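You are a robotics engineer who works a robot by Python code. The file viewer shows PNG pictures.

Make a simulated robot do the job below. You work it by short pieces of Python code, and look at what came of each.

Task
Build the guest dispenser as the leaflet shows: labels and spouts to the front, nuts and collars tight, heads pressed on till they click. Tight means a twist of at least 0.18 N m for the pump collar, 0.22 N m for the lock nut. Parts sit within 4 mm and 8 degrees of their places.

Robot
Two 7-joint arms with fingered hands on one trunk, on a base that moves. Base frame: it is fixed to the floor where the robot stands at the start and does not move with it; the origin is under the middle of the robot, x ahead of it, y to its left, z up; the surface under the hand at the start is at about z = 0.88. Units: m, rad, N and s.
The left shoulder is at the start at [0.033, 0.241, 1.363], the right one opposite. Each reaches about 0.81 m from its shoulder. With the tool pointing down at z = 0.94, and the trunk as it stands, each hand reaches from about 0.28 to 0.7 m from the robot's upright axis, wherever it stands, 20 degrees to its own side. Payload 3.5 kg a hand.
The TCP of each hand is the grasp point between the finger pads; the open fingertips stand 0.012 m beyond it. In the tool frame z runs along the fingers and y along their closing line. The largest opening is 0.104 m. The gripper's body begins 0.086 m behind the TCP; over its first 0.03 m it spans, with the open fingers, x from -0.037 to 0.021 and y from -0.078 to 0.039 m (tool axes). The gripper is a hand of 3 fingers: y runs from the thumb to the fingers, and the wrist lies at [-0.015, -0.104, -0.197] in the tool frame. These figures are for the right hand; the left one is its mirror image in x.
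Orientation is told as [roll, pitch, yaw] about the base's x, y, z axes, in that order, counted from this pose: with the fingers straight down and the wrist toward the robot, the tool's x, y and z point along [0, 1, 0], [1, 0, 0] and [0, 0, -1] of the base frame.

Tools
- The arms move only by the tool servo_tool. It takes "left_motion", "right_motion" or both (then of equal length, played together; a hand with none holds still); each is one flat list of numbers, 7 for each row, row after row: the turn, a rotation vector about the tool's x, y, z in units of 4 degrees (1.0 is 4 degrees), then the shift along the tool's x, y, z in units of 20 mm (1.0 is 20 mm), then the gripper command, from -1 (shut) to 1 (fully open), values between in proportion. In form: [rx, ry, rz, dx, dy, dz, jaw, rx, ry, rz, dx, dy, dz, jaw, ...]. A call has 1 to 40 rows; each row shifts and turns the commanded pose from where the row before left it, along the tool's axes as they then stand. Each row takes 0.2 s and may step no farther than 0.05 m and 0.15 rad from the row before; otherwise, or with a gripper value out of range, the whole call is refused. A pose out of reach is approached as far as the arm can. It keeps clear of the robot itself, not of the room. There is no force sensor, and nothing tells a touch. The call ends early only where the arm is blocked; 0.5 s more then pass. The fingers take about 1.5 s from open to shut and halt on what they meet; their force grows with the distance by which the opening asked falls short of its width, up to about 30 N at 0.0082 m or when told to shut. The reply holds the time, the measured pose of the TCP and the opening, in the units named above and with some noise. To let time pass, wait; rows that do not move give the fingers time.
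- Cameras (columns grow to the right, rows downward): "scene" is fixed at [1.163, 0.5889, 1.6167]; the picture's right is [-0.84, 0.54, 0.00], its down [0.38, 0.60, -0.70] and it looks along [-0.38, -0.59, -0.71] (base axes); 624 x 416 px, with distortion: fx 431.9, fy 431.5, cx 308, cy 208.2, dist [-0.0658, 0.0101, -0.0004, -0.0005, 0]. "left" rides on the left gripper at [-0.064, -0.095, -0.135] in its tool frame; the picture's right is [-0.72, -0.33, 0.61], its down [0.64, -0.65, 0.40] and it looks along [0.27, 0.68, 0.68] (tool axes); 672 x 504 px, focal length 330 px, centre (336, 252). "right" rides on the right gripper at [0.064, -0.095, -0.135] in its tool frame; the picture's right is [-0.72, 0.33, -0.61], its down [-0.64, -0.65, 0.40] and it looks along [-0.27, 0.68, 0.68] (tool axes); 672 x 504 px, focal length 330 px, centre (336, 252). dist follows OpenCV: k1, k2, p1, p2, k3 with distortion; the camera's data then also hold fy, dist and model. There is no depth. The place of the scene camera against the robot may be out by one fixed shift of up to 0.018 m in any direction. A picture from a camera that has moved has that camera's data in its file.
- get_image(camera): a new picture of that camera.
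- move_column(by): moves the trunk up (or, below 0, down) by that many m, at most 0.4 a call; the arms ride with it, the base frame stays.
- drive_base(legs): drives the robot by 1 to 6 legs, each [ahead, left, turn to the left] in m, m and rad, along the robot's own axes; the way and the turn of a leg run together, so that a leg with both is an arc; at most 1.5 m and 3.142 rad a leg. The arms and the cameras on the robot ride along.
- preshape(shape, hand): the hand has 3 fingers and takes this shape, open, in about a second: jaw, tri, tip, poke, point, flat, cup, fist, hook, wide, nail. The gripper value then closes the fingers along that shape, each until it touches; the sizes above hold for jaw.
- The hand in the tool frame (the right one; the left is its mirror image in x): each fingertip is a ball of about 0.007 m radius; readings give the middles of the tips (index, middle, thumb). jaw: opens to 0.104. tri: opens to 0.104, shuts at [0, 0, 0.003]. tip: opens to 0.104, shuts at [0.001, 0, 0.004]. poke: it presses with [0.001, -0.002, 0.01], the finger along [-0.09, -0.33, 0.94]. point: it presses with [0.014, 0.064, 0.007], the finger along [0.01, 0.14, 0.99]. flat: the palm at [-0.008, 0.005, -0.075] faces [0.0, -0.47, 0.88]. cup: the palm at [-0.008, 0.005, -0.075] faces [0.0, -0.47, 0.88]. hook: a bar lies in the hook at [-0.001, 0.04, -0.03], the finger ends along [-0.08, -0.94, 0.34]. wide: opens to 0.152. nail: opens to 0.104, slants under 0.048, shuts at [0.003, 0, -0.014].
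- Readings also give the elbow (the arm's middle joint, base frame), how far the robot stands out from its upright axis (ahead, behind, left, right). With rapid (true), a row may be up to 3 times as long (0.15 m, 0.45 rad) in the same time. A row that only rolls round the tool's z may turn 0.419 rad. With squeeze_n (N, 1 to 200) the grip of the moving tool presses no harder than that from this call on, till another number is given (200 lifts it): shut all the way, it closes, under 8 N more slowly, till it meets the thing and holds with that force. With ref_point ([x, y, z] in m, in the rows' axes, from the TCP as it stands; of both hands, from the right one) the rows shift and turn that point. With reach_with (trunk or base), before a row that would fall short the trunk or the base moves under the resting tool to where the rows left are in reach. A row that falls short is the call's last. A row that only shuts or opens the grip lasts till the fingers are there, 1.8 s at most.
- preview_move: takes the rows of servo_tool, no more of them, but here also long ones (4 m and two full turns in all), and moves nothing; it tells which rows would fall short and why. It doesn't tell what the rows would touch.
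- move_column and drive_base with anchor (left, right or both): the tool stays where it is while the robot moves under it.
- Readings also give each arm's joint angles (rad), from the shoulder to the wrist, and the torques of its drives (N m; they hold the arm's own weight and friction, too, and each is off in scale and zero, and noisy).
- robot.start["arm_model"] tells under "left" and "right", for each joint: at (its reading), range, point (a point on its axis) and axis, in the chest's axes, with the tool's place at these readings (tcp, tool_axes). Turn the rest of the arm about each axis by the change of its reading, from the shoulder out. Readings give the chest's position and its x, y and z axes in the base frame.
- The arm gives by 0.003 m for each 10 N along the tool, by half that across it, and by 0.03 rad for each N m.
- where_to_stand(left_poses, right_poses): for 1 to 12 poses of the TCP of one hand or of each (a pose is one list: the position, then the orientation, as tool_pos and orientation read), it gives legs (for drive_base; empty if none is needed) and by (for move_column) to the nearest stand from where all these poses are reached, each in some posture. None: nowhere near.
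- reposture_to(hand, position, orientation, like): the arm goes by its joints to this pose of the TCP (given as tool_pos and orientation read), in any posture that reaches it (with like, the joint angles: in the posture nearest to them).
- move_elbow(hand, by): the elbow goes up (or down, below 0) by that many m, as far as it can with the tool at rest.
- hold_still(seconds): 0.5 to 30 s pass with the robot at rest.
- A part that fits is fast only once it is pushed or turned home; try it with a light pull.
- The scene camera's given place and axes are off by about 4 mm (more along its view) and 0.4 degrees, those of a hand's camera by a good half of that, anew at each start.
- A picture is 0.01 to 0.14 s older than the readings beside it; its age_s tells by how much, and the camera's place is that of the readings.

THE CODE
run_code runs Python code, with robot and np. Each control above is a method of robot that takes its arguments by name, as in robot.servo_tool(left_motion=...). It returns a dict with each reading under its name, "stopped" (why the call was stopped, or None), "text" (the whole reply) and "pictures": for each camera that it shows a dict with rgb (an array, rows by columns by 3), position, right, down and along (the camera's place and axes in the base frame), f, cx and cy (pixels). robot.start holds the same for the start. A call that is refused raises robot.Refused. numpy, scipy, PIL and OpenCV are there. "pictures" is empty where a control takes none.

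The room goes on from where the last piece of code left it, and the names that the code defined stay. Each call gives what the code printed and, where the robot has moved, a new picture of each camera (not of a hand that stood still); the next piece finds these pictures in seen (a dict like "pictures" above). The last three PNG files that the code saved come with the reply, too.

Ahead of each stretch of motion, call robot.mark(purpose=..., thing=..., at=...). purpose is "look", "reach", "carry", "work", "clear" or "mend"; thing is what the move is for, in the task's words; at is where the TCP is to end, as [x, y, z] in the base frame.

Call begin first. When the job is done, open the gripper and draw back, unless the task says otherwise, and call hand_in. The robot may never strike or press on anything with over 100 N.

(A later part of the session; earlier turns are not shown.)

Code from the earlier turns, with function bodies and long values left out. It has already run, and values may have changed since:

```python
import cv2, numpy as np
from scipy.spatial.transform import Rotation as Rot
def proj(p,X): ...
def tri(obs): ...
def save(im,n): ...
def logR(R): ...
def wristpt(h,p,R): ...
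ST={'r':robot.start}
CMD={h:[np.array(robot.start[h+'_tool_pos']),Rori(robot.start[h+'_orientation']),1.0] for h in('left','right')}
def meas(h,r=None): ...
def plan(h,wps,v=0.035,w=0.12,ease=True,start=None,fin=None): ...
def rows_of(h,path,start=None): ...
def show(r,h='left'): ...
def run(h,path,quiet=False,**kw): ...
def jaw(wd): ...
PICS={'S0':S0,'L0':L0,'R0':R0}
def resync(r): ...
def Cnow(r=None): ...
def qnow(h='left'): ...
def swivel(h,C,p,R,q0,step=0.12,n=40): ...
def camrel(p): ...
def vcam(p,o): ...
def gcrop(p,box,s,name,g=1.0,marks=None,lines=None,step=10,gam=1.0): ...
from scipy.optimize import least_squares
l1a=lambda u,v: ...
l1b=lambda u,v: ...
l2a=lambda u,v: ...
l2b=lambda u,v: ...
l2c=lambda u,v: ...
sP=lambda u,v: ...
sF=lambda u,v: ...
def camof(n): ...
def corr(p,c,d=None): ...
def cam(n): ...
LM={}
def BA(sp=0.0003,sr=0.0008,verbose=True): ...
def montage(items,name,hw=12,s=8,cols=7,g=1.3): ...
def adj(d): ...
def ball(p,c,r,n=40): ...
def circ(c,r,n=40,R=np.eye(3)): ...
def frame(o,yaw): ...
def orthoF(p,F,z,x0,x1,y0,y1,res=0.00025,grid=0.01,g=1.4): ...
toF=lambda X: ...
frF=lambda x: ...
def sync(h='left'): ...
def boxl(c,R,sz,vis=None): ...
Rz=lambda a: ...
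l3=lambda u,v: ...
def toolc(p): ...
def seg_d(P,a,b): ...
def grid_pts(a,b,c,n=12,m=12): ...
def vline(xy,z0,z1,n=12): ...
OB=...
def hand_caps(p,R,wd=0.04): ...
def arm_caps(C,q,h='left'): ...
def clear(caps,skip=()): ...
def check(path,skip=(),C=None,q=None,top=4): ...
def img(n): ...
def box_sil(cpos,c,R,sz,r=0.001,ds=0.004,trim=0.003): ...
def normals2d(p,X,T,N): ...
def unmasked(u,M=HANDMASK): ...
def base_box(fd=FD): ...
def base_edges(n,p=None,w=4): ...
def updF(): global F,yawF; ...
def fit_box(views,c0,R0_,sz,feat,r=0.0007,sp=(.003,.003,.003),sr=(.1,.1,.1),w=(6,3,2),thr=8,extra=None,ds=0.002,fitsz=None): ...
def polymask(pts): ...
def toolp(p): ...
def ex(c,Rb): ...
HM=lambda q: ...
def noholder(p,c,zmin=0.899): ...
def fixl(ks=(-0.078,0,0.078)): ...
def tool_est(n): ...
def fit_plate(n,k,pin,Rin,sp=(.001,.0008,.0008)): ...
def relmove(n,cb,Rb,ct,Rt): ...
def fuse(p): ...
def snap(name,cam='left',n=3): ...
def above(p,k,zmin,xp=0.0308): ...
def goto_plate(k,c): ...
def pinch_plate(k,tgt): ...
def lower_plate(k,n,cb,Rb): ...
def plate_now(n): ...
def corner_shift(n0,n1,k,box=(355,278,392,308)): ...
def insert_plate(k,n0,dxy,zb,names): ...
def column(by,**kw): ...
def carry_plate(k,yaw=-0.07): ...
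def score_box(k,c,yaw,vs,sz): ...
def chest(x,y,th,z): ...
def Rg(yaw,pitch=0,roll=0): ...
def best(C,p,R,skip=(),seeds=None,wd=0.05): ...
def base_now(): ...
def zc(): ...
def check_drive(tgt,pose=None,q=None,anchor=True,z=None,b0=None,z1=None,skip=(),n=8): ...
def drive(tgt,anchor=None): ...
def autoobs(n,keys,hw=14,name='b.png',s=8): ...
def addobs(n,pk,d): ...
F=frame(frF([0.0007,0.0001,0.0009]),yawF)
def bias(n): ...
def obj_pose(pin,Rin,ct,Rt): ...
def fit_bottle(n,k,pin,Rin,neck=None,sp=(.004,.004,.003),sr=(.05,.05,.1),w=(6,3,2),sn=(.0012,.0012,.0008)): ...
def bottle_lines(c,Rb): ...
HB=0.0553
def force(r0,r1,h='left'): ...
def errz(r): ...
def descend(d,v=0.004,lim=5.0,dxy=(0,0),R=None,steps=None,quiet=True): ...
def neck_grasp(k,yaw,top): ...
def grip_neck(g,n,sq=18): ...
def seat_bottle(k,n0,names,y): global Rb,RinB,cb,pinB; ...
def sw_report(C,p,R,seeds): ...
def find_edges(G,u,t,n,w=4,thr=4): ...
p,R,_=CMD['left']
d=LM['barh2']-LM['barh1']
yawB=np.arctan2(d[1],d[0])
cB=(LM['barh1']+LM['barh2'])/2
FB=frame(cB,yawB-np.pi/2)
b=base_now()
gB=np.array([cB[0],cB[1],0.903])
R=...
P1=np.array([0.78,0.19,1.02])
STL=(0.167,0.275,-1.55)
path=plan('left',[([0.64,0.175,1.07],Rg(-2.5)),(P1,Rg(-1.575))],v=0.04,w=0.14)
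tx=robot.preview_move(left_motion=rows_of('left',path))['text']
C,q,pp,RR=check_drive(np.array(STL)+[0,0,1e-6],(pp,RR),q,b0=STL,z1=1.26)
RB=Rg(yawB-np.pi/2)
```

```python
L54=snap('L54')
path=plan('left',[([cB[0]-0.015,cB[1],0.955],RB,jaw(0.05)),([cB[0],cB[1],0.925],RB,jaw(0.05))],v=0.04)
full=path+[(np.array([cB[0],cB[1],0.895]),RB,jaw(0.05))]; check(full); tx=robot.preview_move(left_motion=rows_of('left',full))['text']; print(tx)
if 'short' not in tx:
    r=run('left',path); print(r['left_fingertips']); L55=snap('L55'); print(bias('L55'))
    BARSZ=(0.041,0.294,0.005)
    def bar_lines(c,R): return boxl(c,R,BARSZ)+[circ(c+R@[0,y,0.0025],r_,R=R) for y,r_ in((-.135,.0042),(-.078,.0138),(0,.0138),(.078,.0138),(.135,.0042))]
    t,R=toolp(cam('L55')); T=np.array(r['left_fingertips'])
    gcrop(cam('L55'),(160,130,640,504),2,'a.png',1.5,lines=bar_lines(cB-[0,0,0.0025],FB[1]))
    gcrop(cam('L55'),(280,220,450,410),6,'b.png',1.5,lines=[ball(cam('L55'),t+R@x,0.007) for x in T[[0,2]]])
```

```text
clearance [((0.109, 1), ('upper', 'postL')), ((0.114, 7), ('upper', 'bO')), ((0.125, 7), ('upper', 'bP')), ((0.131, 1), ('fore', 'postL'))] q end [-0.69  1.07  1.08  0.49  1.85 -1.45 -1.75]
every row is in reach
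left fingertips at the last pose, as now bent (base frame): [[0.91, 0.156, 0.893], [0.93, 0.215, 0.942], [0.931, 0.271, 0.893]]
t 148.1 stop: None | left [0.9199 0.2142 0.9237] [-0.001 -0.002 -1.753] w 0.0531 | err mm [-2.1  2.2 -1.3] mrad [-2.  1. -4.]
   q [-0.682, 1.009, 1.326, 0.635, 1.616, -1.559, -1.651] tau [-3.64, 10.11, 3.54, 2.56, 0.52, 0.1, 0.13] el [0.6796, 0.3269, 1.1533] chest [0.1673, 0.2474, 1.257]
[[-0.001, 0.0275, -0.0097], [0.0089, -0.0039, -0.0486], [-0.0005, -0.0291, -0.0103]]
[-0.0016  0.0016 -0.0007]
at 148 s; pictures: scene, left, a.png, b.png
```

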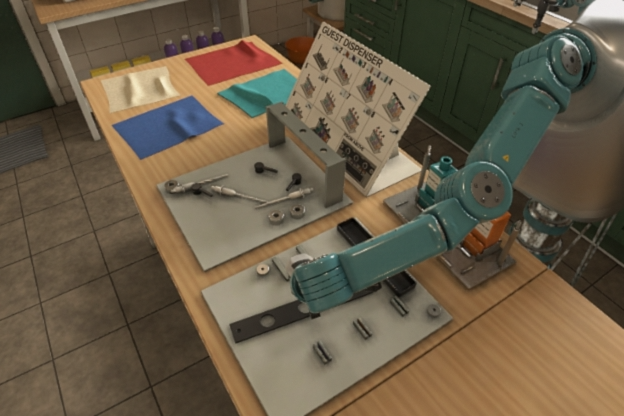

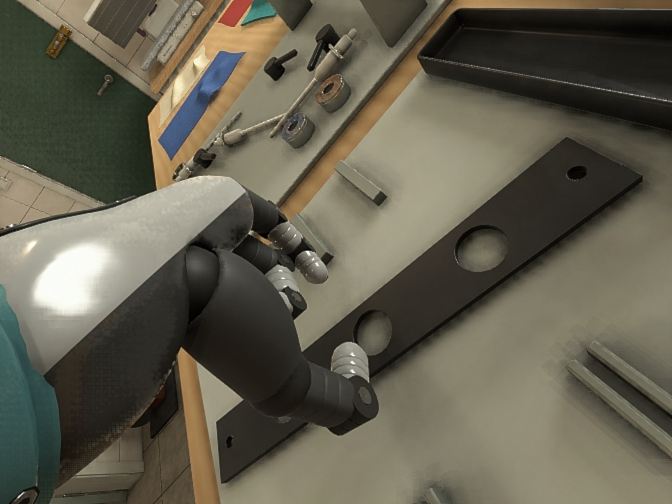

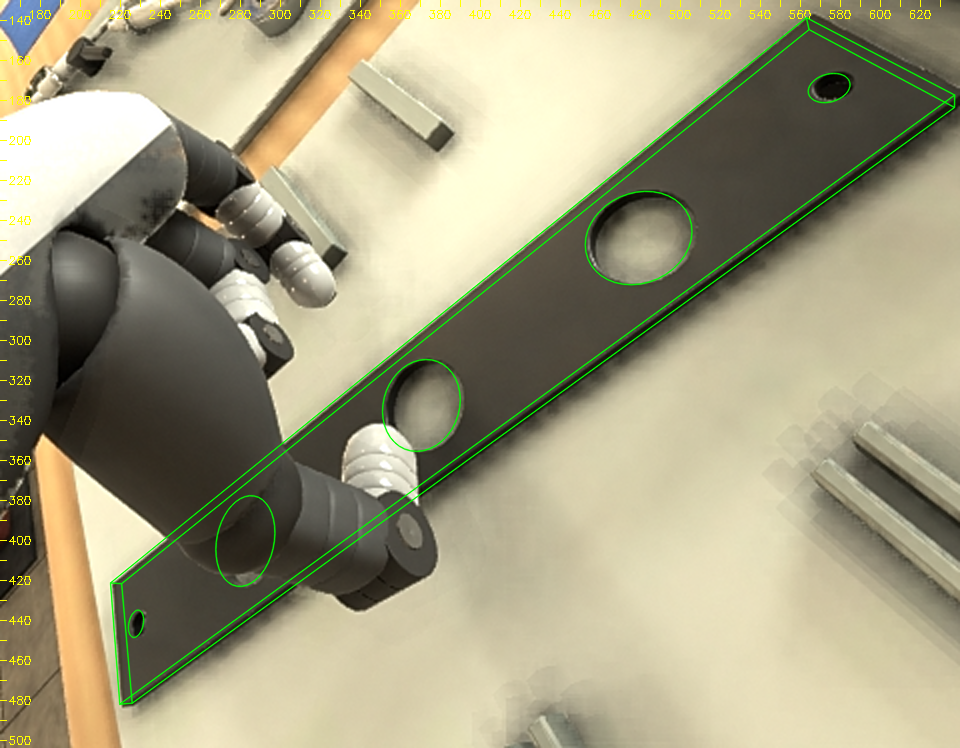

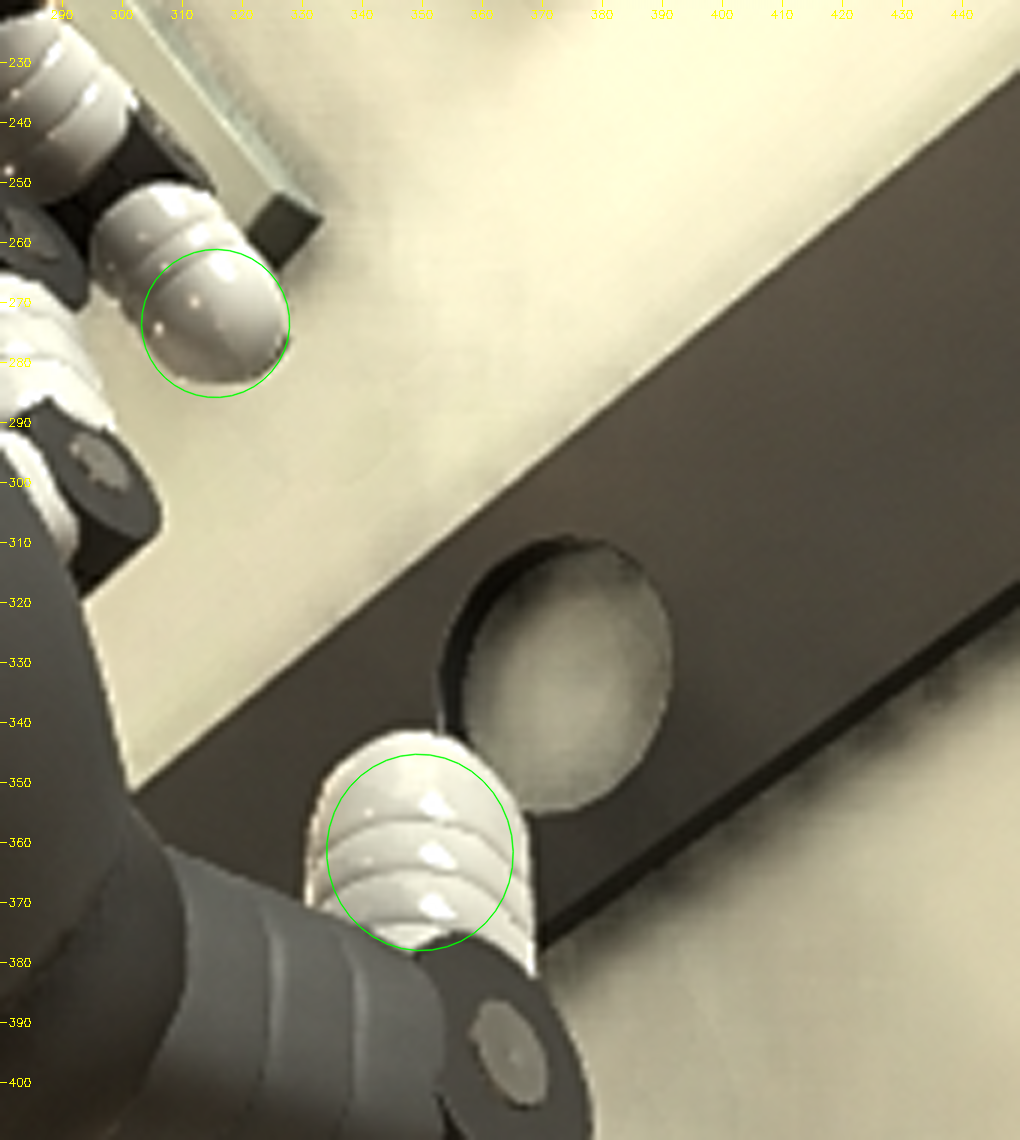

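```python
g=np.r_[(cB+RB@[0.0005,0,0])[:2],0.8895]-bias('L55')
r=run('left',plan('left',[(np.r_[g[:2],0.905],Rz(0.003)@RB),(g,None)],v=0.008))
r0=ST['r']; e0=errz(r0)
for i in range(5):
    r=run('left',[(CMD['left'][0]-[0,0,0.002],CMD['left'][1],CMD['left'][2])],quiet=True)
    f=force(r0,r); de=(errz(r)-e0)*1e3; print(meas('left')[0],f,np.round(de,1),r['left_fingertips'])
    if (f[2]+de[2]/0.3)/2>3.0: break
L56=snap('L56'); t,R=toolp(cam('L56'))
gcrop(cam('L56'),(280,220,450,410),6,'b.png',1.5,lines=bar_lines(cB-[0,0,0.0025],FB[1]))
```

```text
t 149.6 stop: None | left [0.922  0.2123 0.8907] [ 0.     0.    -1.745] w 0.0498 | err mm [-2.1  2.   0.5] mrad [0. 0. 1.]
   q [-0.548, 1.059, 1.215, 0.433, 1.592, -1.515, -1.778] tau [-2.47, 12.36, 2.43, 2.31, 0.53, 0.01, 0.04] el [0.6829, 0.3003, 1.148] chest [0.1673, 0.2473, 1.257]
[0.922  0.2116 0.8871] [0.3 0.4 0.5] [ 0.  -0.7 -1.6] [[-0.0008, 0.0321, -0.0124], [0.009, -0.004, -0.0466], [-0.0006, -0.0328, -0.0128]]
[0.9235 0.2113 0.8862] [0.2 0.2 0.4] [ 1.5 -1.  -0.5] [[-0.0008, 0.0321, -0.0124], [0.009, -0.004, -0.0466], [-0.0006, -0.0328, -0.0128]]
[0.9209 0.2118 0.8847] [0.3 0.3 0.3] [-1.1 -0.5  0. ] [[-0.0008, 0.0321, -0.0124], [0.009, -0.004, -0.0466], [-0.0006, -0.0328, -0.0128]]
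[0.9232 0.2117 0.8841] [0.2 0.6 3.1] [ 1.2 -0.6  1.4] [[-0.0007, 0.0319, -0.0128], [0.009, -0.004, -0.0466], [-0.0006, -0.0328, -0.0128]]
at 152 s; pictures: scene, left, b.png
```

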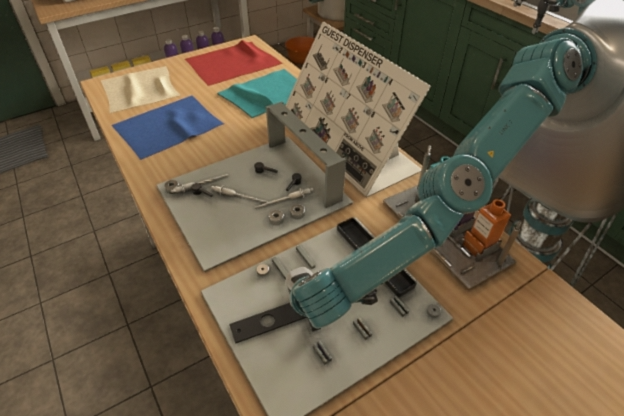

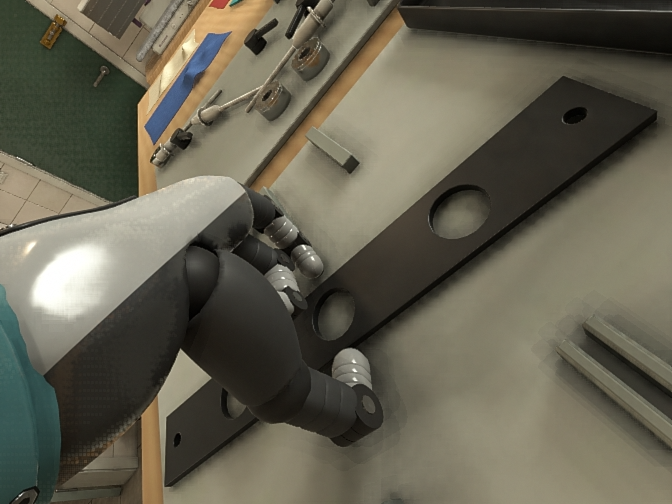

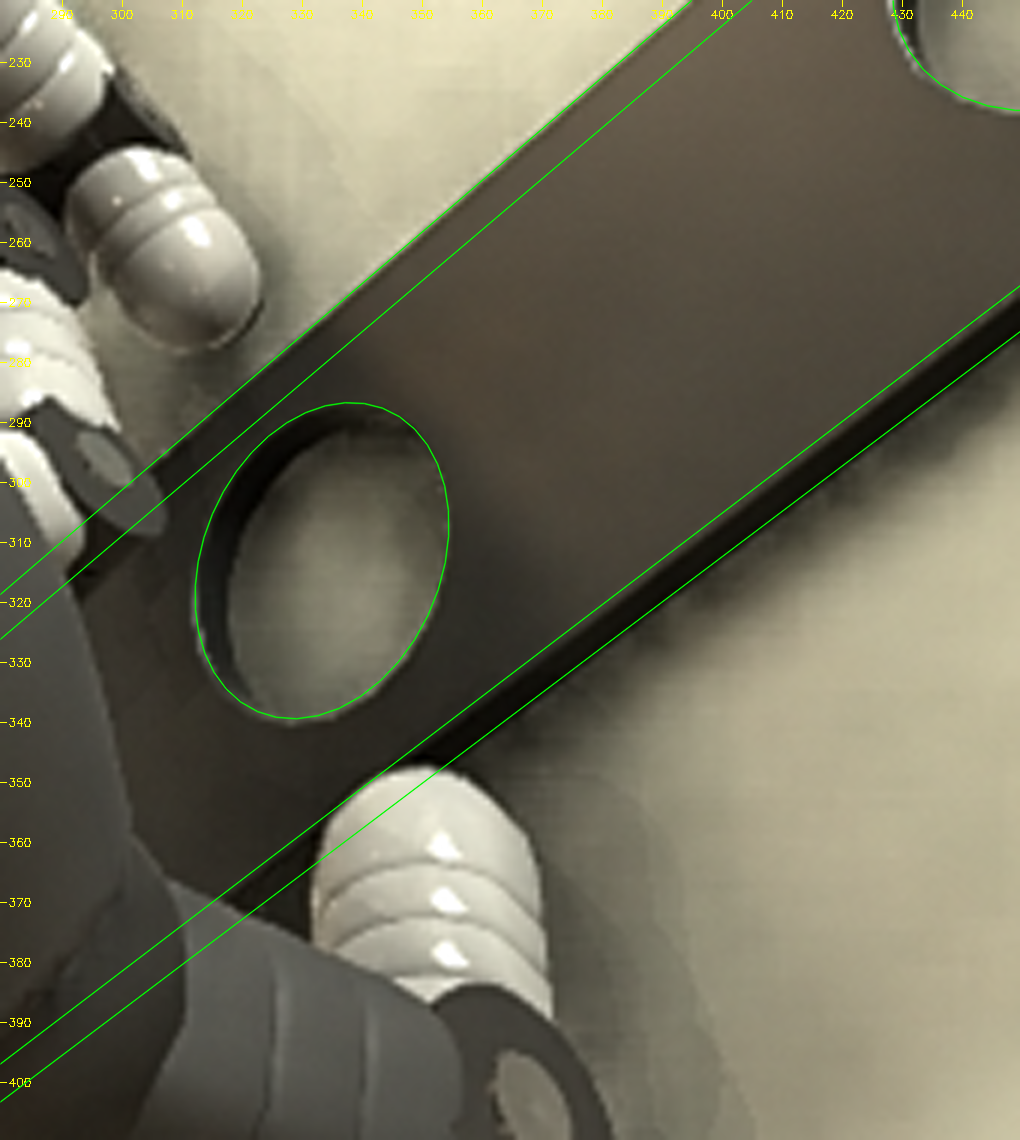

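```python
p,R,_=CMD['left']
r=run('left',[(p,R,-1.0)],squeeze_n=10); print(r['left_fingertips']); L57=snap('L57')
robot.mark(purpose='carry',thing='lock bar',at=list(frF([0,0,.11])))
r=run('left',[(p+[0,0,z],R,-1.0) for z in(0.005,0.012,0.018)]); print(r['left_fingertips']); L58=snap('L58')
BARM=polymask([[[0,220],[200,168],[250,175],[330,240],[335,290],[372,335],[392,420],[345,455],[260,430],[175,350],[70,485],[60,504],[0,504]]])
def fit_bar(n,pin,Rin,w=(8,4,2),sp=(.003,.003,.003),sr=(.05,.05,.05)):
    c_=cam(n); t,R=toolp(c_)
    c,Rb,qs=fit_box([(n,c_,BARM)],t+R@pin,R@Rin,BARSZ,'dark',r=0.0005,sp=sp,sr=sr,w=w,ds=0.003,thr=10)
    print(' bar in tool',R.T@(c-t),np.round(np.degrees(logR(Rin0.T@R.T@Rb)),1),'world',c); return R.T@(c-t),R.T@Rb,c,Rb,qs
t,R=toolp(cam('L56')); pinR=R.T@(cB-[0,0,0.0025]-t); Rin0=R.T@FB[1]; print(pinR)
_=fit_bar('L56',pinR,Rin0,w=(2,2)); pinR,RinR,cb,Rb,qs=fit_bar('L57',pinR,Rin0); pinR,RinR,cb,Rb,qs=fit_bar('L58',pinR,RinR)
gcrop(cam('L58'),(140,50,672,504),2,'a.png',1.5,lines=bar_lines(cb,Rb),marks=qs[0])
gcrop(cam('L58'),(280,220,450,410),6,'b.png',1.5)
```

```text
t 152.3 stop: None | left [0.9219 0.212  0.8824] [ 0.     0.    -1.745] w 0.0381 | err mm [-2.2  1.7  0.2] mrad [0. 0. 1.]
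   q [-0.508, 1.073, 1.185, 0.379, 1.583, -1.504, -1.813] tau [-3.0, 12.07, 2.33, 2.39, 0.47, -0.06, 0.1] el [0.6857, 0.2928, 1.1505] chest [0.1671, 0.2476, 1.257]
[[-0.0007, 0.0251, -0.0135], [0.009, -0.004, -0.0466], [-0.0005, -0.0283, -0.0155]]
t 153.3 stop: None | left [0.9227 0.2121 0.8987] [ 0.002  0.    -1.745] w 0.0349 | err mm [-1.4  1.8 -1.5] mrad [-0. -2.  1.]
   q [-0.592, 1.037, 1.251, 0.511, 1.595, -1.524, -1.73] tau [-2.89, 11.59, 3.26, 2.59, 0.78, -0.16, 0.1] el [0.6815, 0.3097, 1.1492] chest [0.1674, 0.2474, 1.257]
[[-0.0025, 0.0248, -0.0135], [0.0081, -0.004, -0.0555], [-0.0017, -0.0271, -0.0139]]
[-0.001  -0.0004 -0.0062]
fit n [154] mad 0.07 dx mm [-1.1  0.1  1.1] drot deg [-0.2 -0.6 -0. ] sd [0.1 0.2 0.1] [0.1 0.2 0.1] size [ 41. 294.   5.]
 bar in tool [-0.0009 -0.0015 -0.0073] [-0.2 -0.6 -0. ] world [0.9223 0.2131 0.8913]
fit n [153] mad 0.06 dx mm [-0.8  0.2  2.1] drot deg [-0.1 -0.7 -0. ] sd [0.1 0.2 0.1] [0.1 0.2 0.1] size [ 41. 294.   5.]
 bar in tool [-0.0008 -0.0012 -0.0082] [-0.1 -0.7 -0. ] world [0.9221 0.2135 0.8902]
fit n [94] mad 0.05 dx mm [ 0.8 -8.9 -4.5] drot deg [ 5.6 -1.  -0.6] sd [2.  5.4 2.5] [0.1 2.4 0.1] size [ 41. 294.   5.]
 bar in tool [-0.0097 -0.0004 -0.0038] [ 5.5 -1.7 -0.6] world [0.9138 0.2144 0.9035]
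at 153 s; pictures: scene, left, a.png, b.png
```

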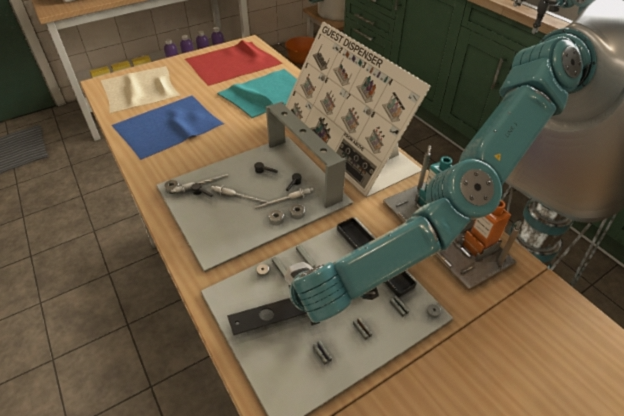

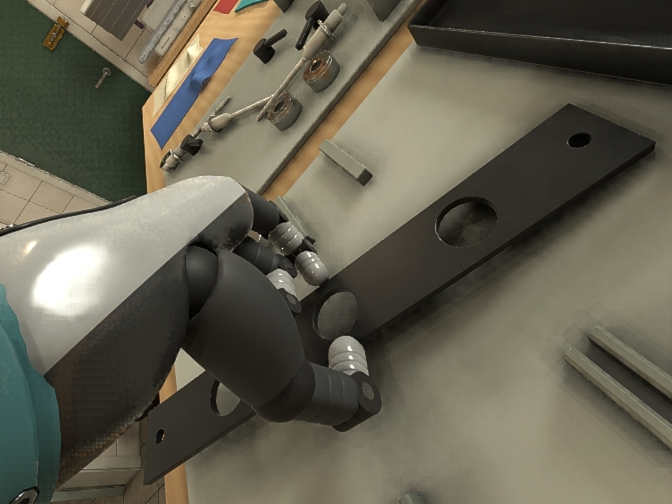

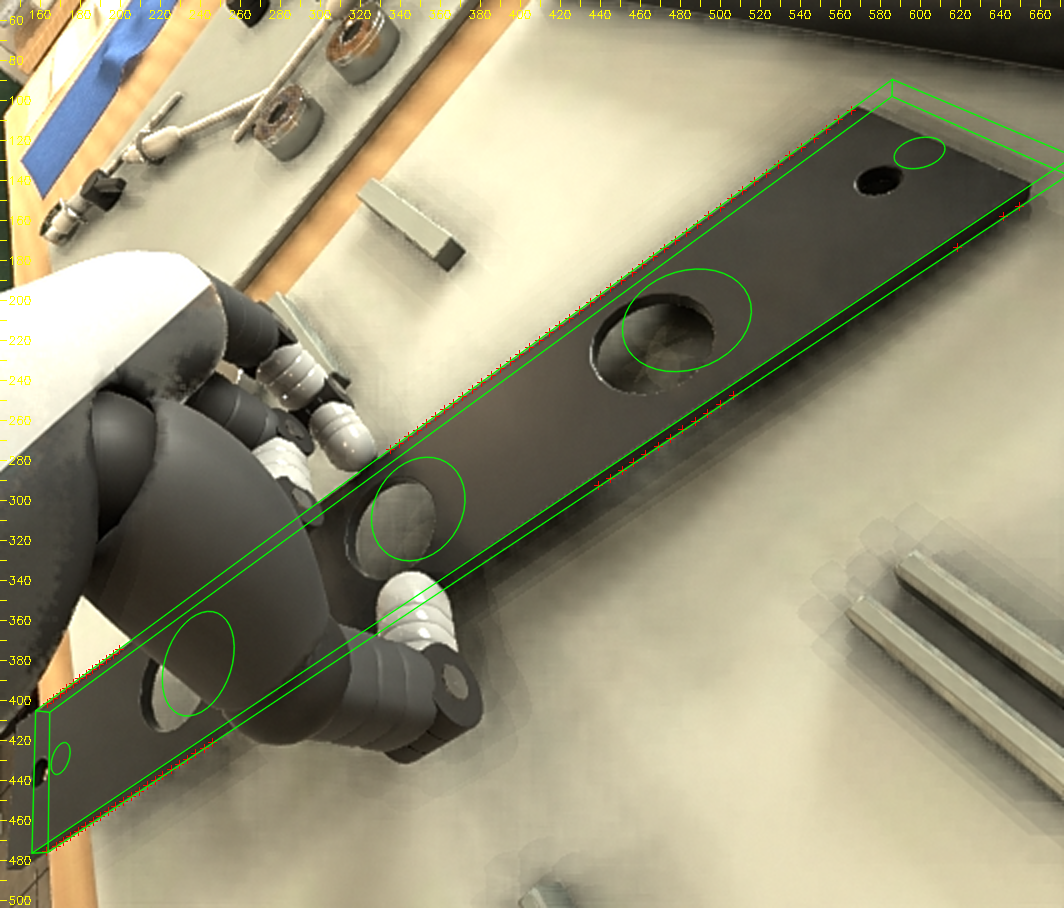

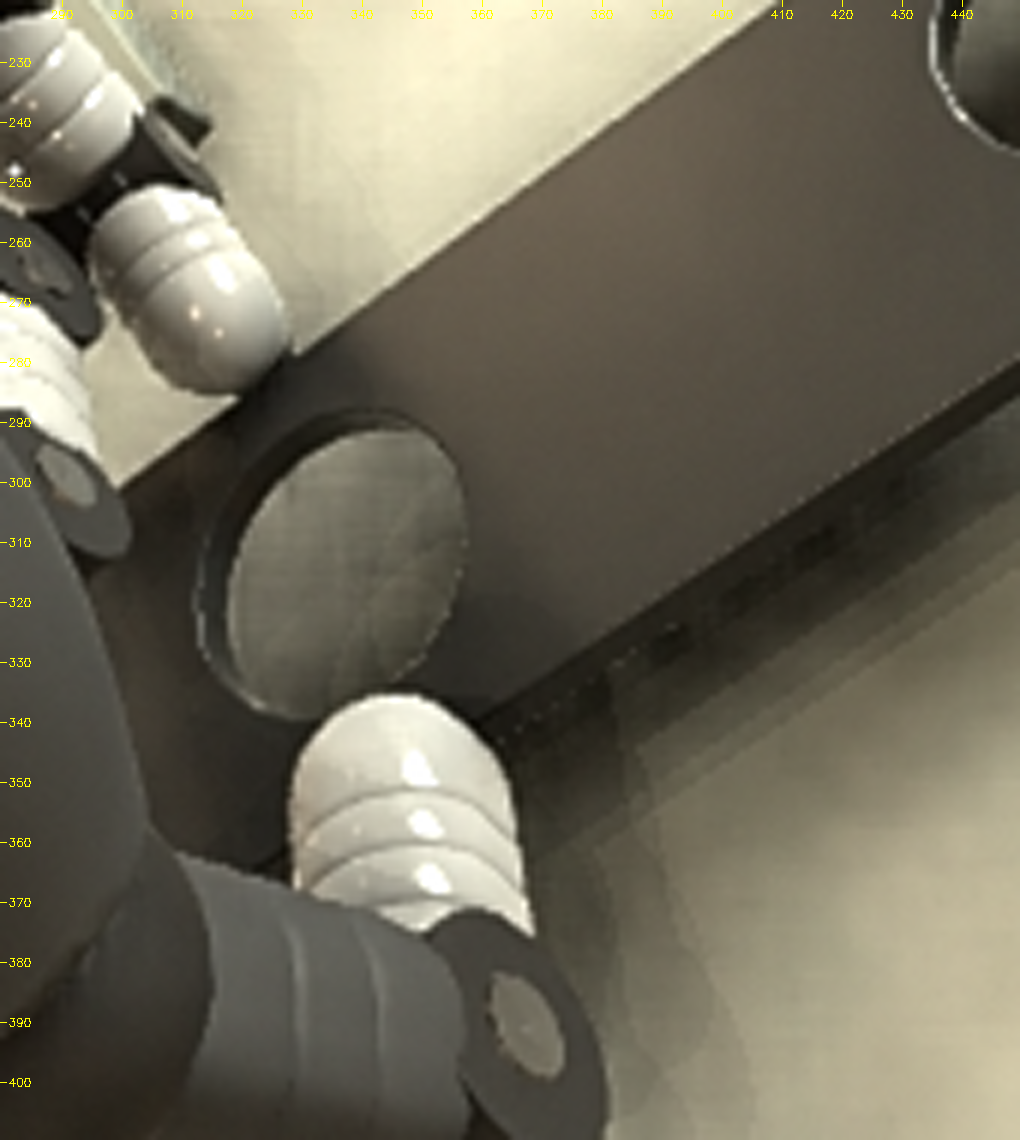

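```python
def fit_pts(n,loc,uv,c0,R0_,sp=0.005,sr=0.2):
    p=cam(n); un=lambda x:(c0+x[:3],Rot.from_rotvec(x[3:]).as_matrix()@R0_)
    def f(x):
        c,R=un(x); return np.r_[((proj(p,c+np.array(loc)@R.T)-uv)/0.5).ravel(),x[:3]/sp,x[3:]/sr]
    s=least_squares(f,np.zeros(6),x_scale=[.001]*3+[.02]*3); print('pts res',np.round(s.fun[:-6]*.5,1)); return un(s.x)
loc=[[0,-.135,.0025],[0,-.078,.0025],[0,0,.0025],[0,.135,.0025],[.0205,-.147,.0025],[-.0205,-.147,.0025],[-.0205,.147,.0025]]
uv=np.array([[579,140],[466,221.5],[335,313.5],[160,436],[569,102],[655,143],[147,479]])
c,Rb=fit_pts('L58',loc,uv,cB+[0,0,0.012],FB[1]); t,R=toolp(cam('L58'))
pinR,RinR,cb,Rb,qs=fit_bar('L58',R.T@(c-t),R.T@Rb,w=(3,2,2),sp=(.001,.001,.001))
print('ends',cb+Rb@[0,-.147,-.0025],cb+Rb@[0,.147,-.0025])
gcrop(cam('L58'),(140,50,672,504),2,'a.png',1.5,lines=bar_lines(cb,Rb),marks=qs[0])
print('weight',force(robot.start and {'left_joint torques':[-2.47,12.36,2.43,2.31,0.53,0.01,0.04]},ST['r']))
gcrop(cam('L54'),(500,400,620,504),8,'b.png',1.3)
for k,o in {'holder top':[('L55',(590,342)),('L56',(586,318)),('L58',(589,326))]}.items(): print(tri([(cam(n),np.array(u,float)) for n,u in o]))
```

```text
pts res [ 1.5 -0.2 -1.1 -0.5 -0.7 -0.8  1.3 -1.8 -0.1  0.2 -0.5  0.6 -0.4  2.2]
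fit n [117] mad 0.06 dx mm [-0.9 -0.1  1.6] drot deg [0.3 1.1 0.3] sd [0.1 0.3 0.2] [0.1 0.2 0.1] size [ 41. 294.   5.]
 bar in tool [-0.001  -0.0011 -0.006 ] [ 5.5 -0.5 -0.5] world [0.9225 0.2136 0.9056]
ends [0.779  0.2409 0.889 ] [1.0664 0.1861 0.9172]
weight [ 0.8 -0.2 -1.4]
(array([0.8507, 0.2885, 0.8859]), [array([-3. , -0.1]), array([ 2.1, -0.5]), array([1.5, 0.5])])
at 153 s; pictures: a.png, b.png
```

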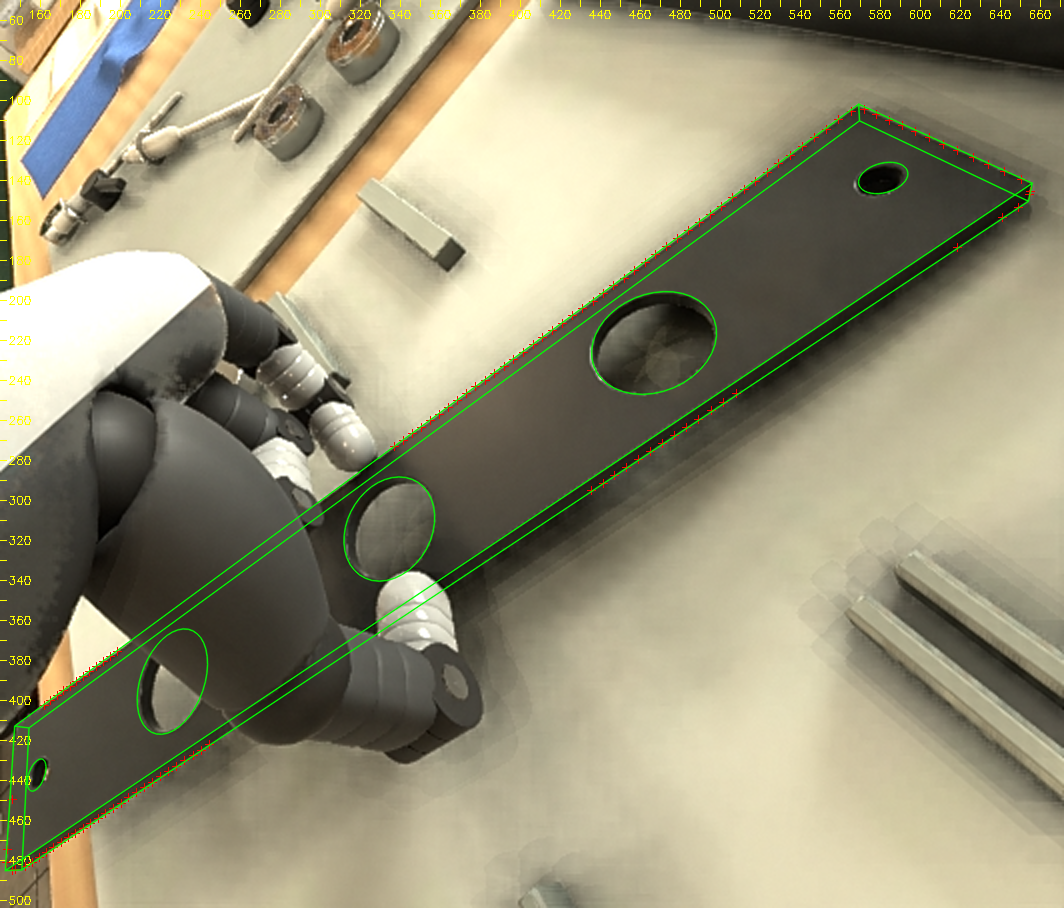

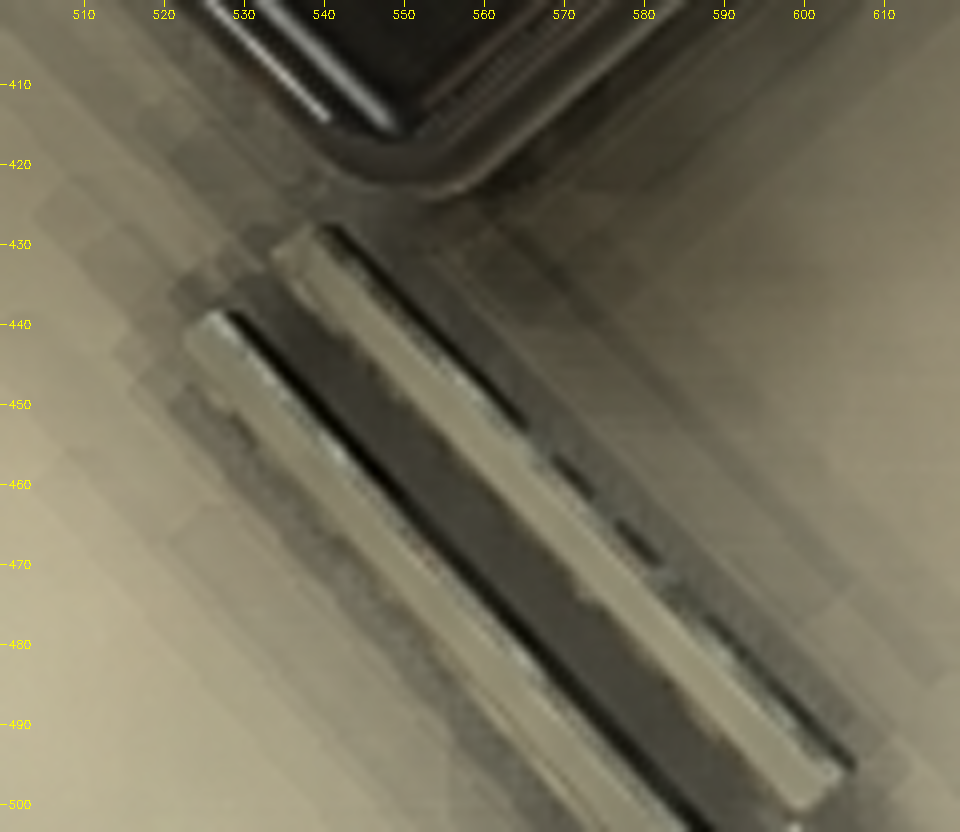

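```python
import inspect
snap('L59'); snap('S52','scene')
gcrop(cam('L59'),(0,0,672,504),2,'a.png',1.2,step=50)
gcrop(cam('S52'),(0,0,624,416),2,'b.png',1.2,step=50)
show(ST['r'])
```

```text
t 153.3 stop: None | left [0.9227 0.2121 0.8987] [ 0.002  0.    -1.745] w 0.0349 | err mm [-1.4  1.8 -1.5] mrad [-0. -2.  1.]
   q [-0.592, 1.037, 1.251, 0.511, 1.595, -1.524, -1.73] tau [-2.89, 11.59, 3.26, 2.59, 0.78, -0.16, 0.1] el [0.6815, 0.3097, 1.1492] chest [0.1674, 0.2474, 1.257]
at 153 s; pictures: a.png, b.png
```

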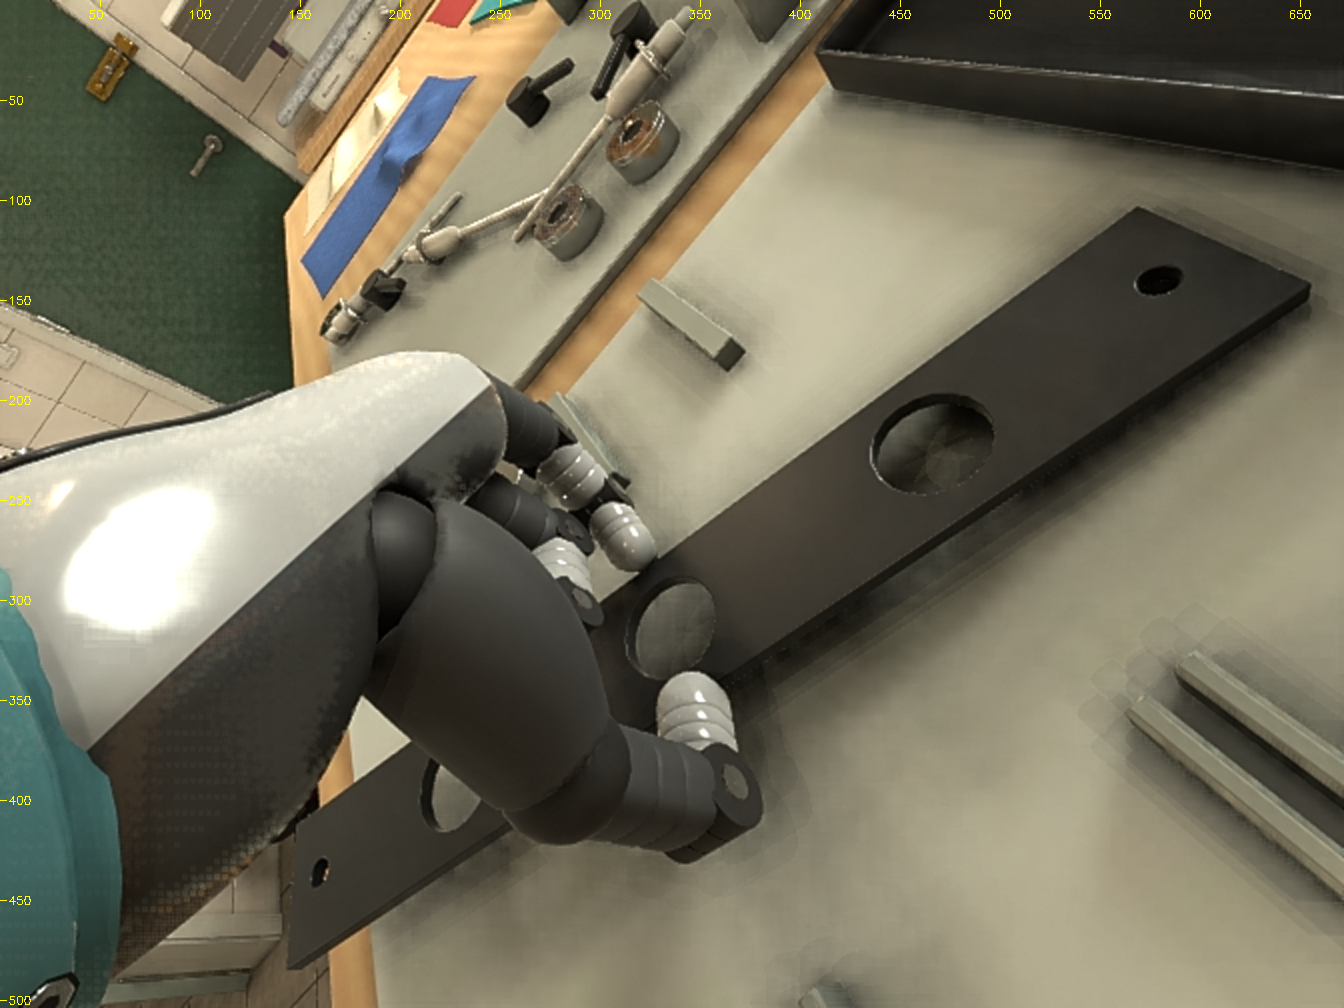

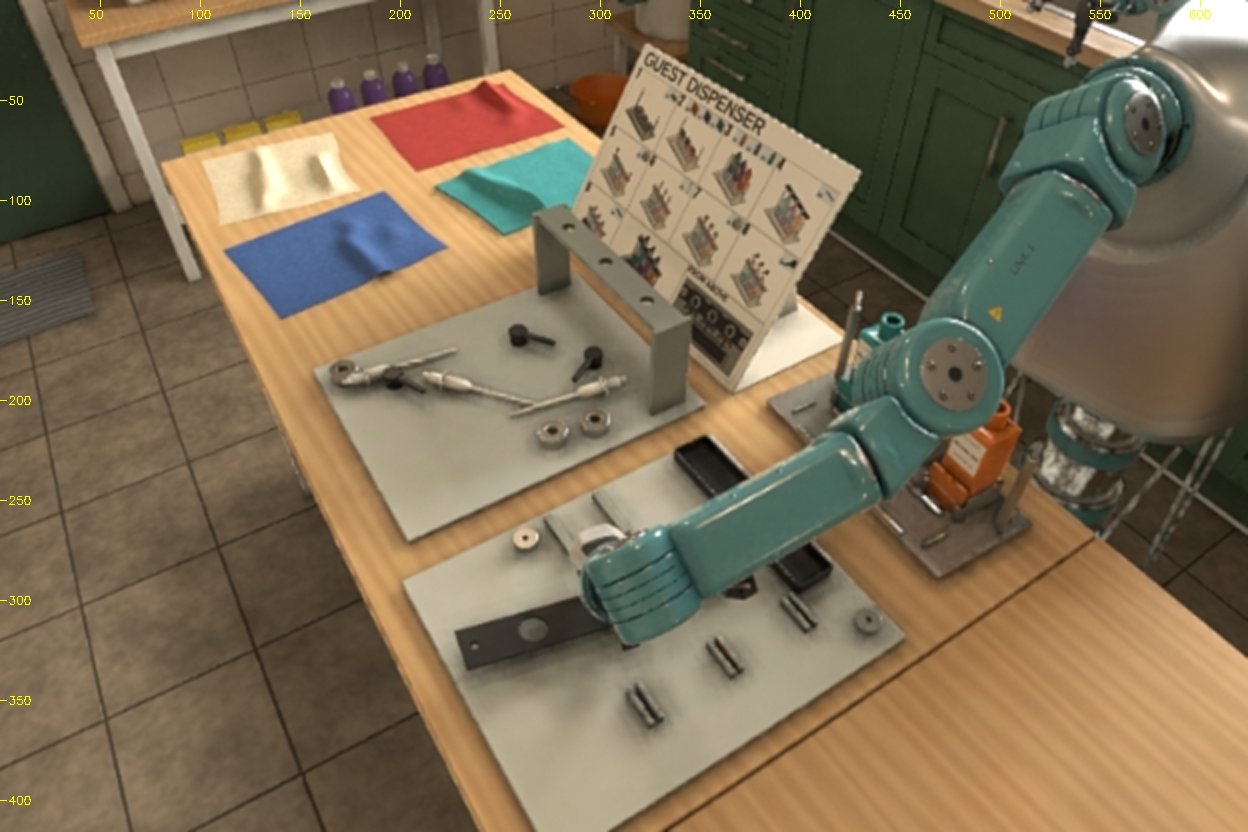

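```python
t,R=toolp(cam('L59'))
tips=np.array(ST['r']['left_fingertips']); print(tips, (tips-t)@R if tips.max()>0.5 else '')
pinR,RinR,cb,Rb,qs=fit_bar('L59',pinR,RinR)
print(Rb, 'ends',cb+Rb@[0,.147,0],cb-Rb@[0,.147,0])
W=tips if tips.max()>0.5 else t+tips@R.T
print('tips in bar frame',(W-cb)@Rb)
c_=cam('L59')
gcrop(c_,(240,210,410,440),5,'a.png',1.6,lines=bar_lines(cb,Rb)+[(ball(c_,w,0.007),(255,0,0)) for w in W],gam=0.8)
gcrop(c_,(240,210,410,440),5,'b.png',1.6,gam=0.8)
```

```text
[[-0.0025  0.0248 -0.0135]
 [ 0.0081 -0.004  -0.0555]
 [-0.0017 -0.0271 -0.0139]] 
fit n [118] mad 0.07 dx mm [-1.4  1.5  2.2] drot deg [0.  1.5 0. ] sd [0.1 0.3 0.2] [0.1 0.2 0.1] size [ 41. 294.   5.]
 bar in tool [ 0.0003 -0.0025 -0.0082] [ 5.5  0.9 -0.4] world [0.924  0.2147 0.9079]
[[-0.1857  0.9777 -0.0977]
 [-0.9824 -0.1865  0.0011]
 [-0.0172  0.0962  0.9952]] ends [1.0677 0.1873 0.922 ] [0.7803 0.2421 0.8937]
tips in bar frame [[ 0.0273 -0.0019  0.006 ]
 [-0.0024  0.0122  0.0463]
 [-0.0246 -0.0018  0.0054]]
at 153 s; pictures: a.png, b.png
```

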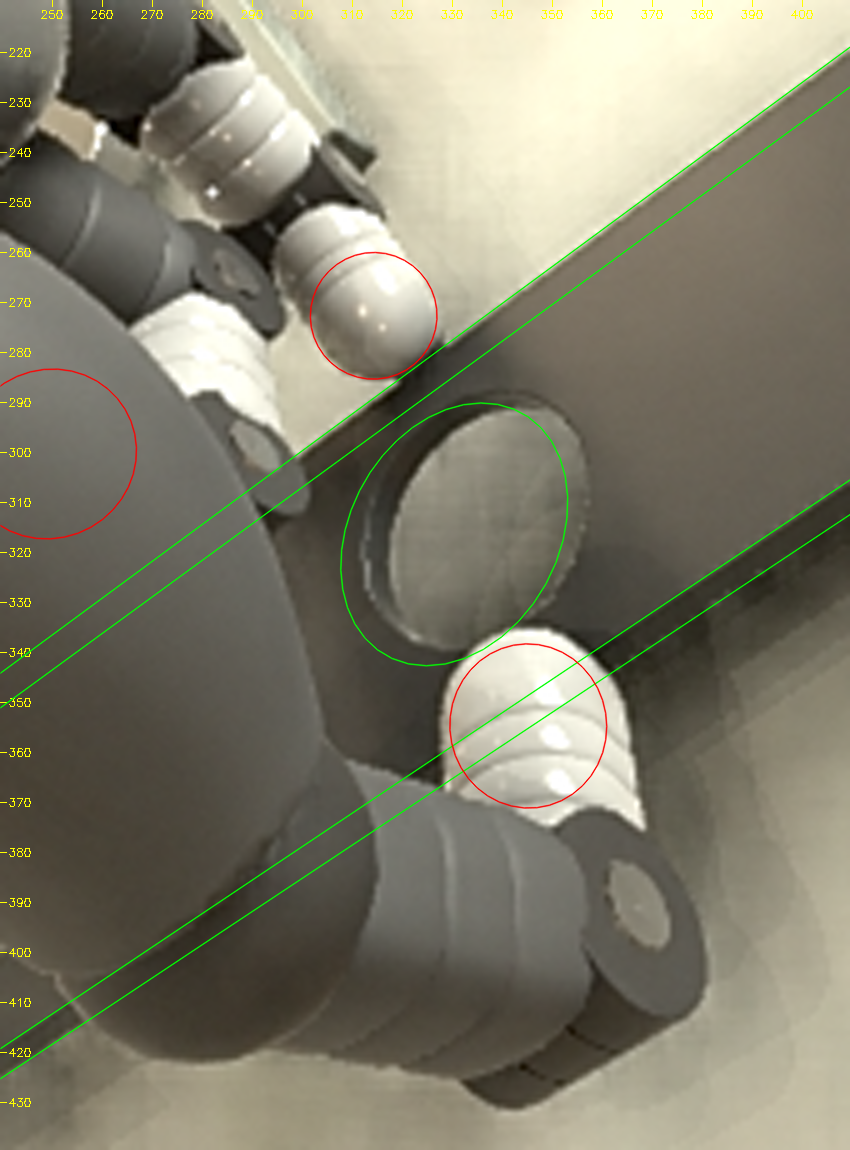

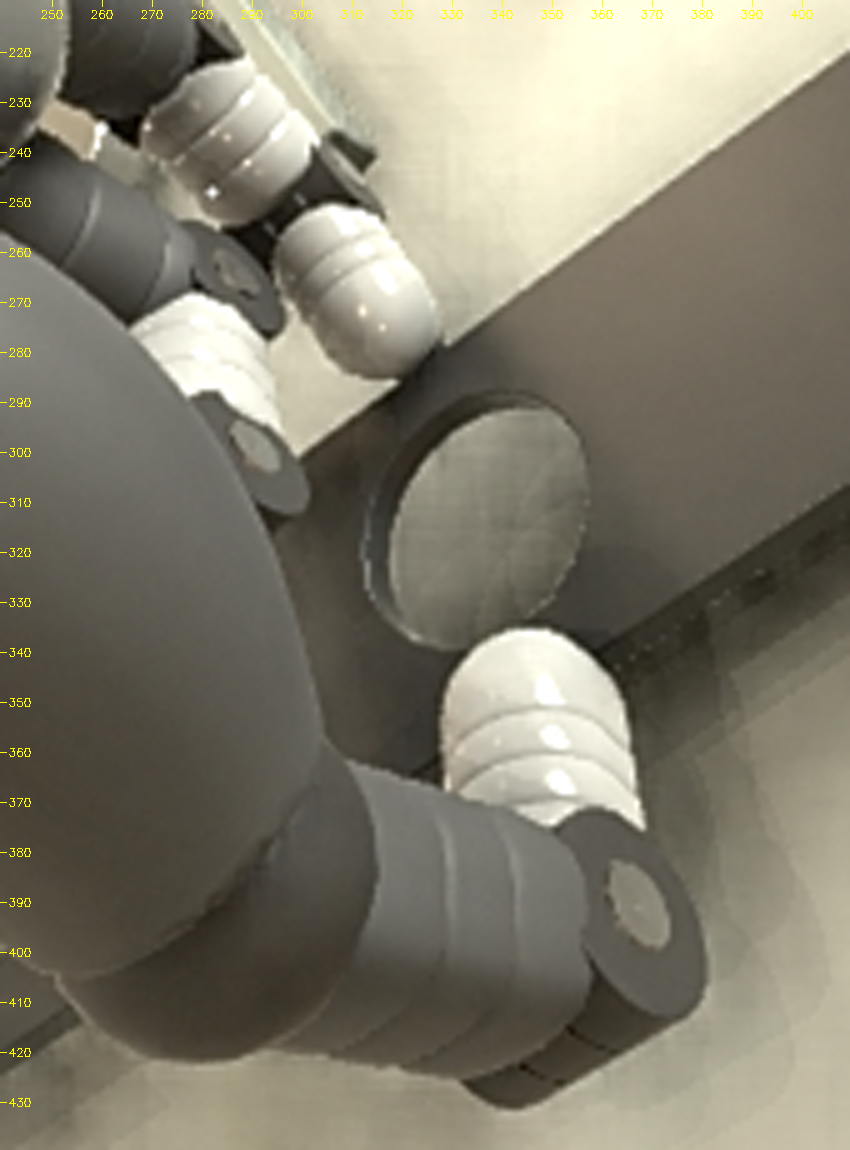

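```python
c_=cam('L59')
loc=[[0,0,.0025],[0,-.078,.0025],[0,-.135,.0025],[0,.135,.0025]]
uv=np.array([[334.7,313.3],[466,221.5],[578.8,139.8],[159.7,436.2]])
cb,Rb=fit_pts('L59',loc,uv,cb,Rb); t,R=toolp(c_)
print(cb,R.T@(cb-t),Rb[:,1],(W-cb)@Rb)
gcrop(c_,(530,290,672,470),6,'a.png',1.2)
gcrop(cam('S52'),(295,280,450,375),7,'b.png',1.2)
print([k for k in PICS if k[0]=='L'][-14:])
for n in ['L55','L56','L57','L58','L59']: print(n,cam(n)['position'],np.round(proj(cam(n),[[0.8585,0.311,0.89],[0.9486,0.309,0.89],[0.769,0.312,0.89]])).tolist())
```

```text
pts res [ 0.1 -0.3 -0.8 -0.5  0.6  0.5  0.1  0.3]
[0.9224 0.213  0.904 ] [-0.001  -0.0006 -0.0044] [ 0.978  -0.1837  0.0984] [[ 0.0252 -0.0003  0.0098]
 [-0.0048  0.014   0.0499]
 [-0.0267 -0.0001  0.0089]]
['L46', 'L47', 'L48', 'L49', 'L50', 'L51', 'L52', 'L53', 'L54', 'L55', 'L56', 'L57', 'L58', 'L59']
L55 [0.8716 0.3209 1.0594] [[631.0, 399.0], [454.0, 547.0], [849.0, 213.0]]
L56 [0.8727 0.3182 1.019 ] [[646.0, 389.0], [416.0, 576.0], [957.0, 131.0]]
L57 [0.8727 0.3189 1.0171] [[643.0, 386.0], [411.0, 575.0], [953.0, 124.0]]
L58 [0.8732 0.319  1.0347] [[643.0, 392.0], [435.0, 561.0], [912.0, 166.0]]
L59 [0.8732 0.319  1.0347] [[643.0, 392.0], [435.0, 561.0], [912.0, 166.0]]
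at 153 s; pictures: a.png, b.png
```

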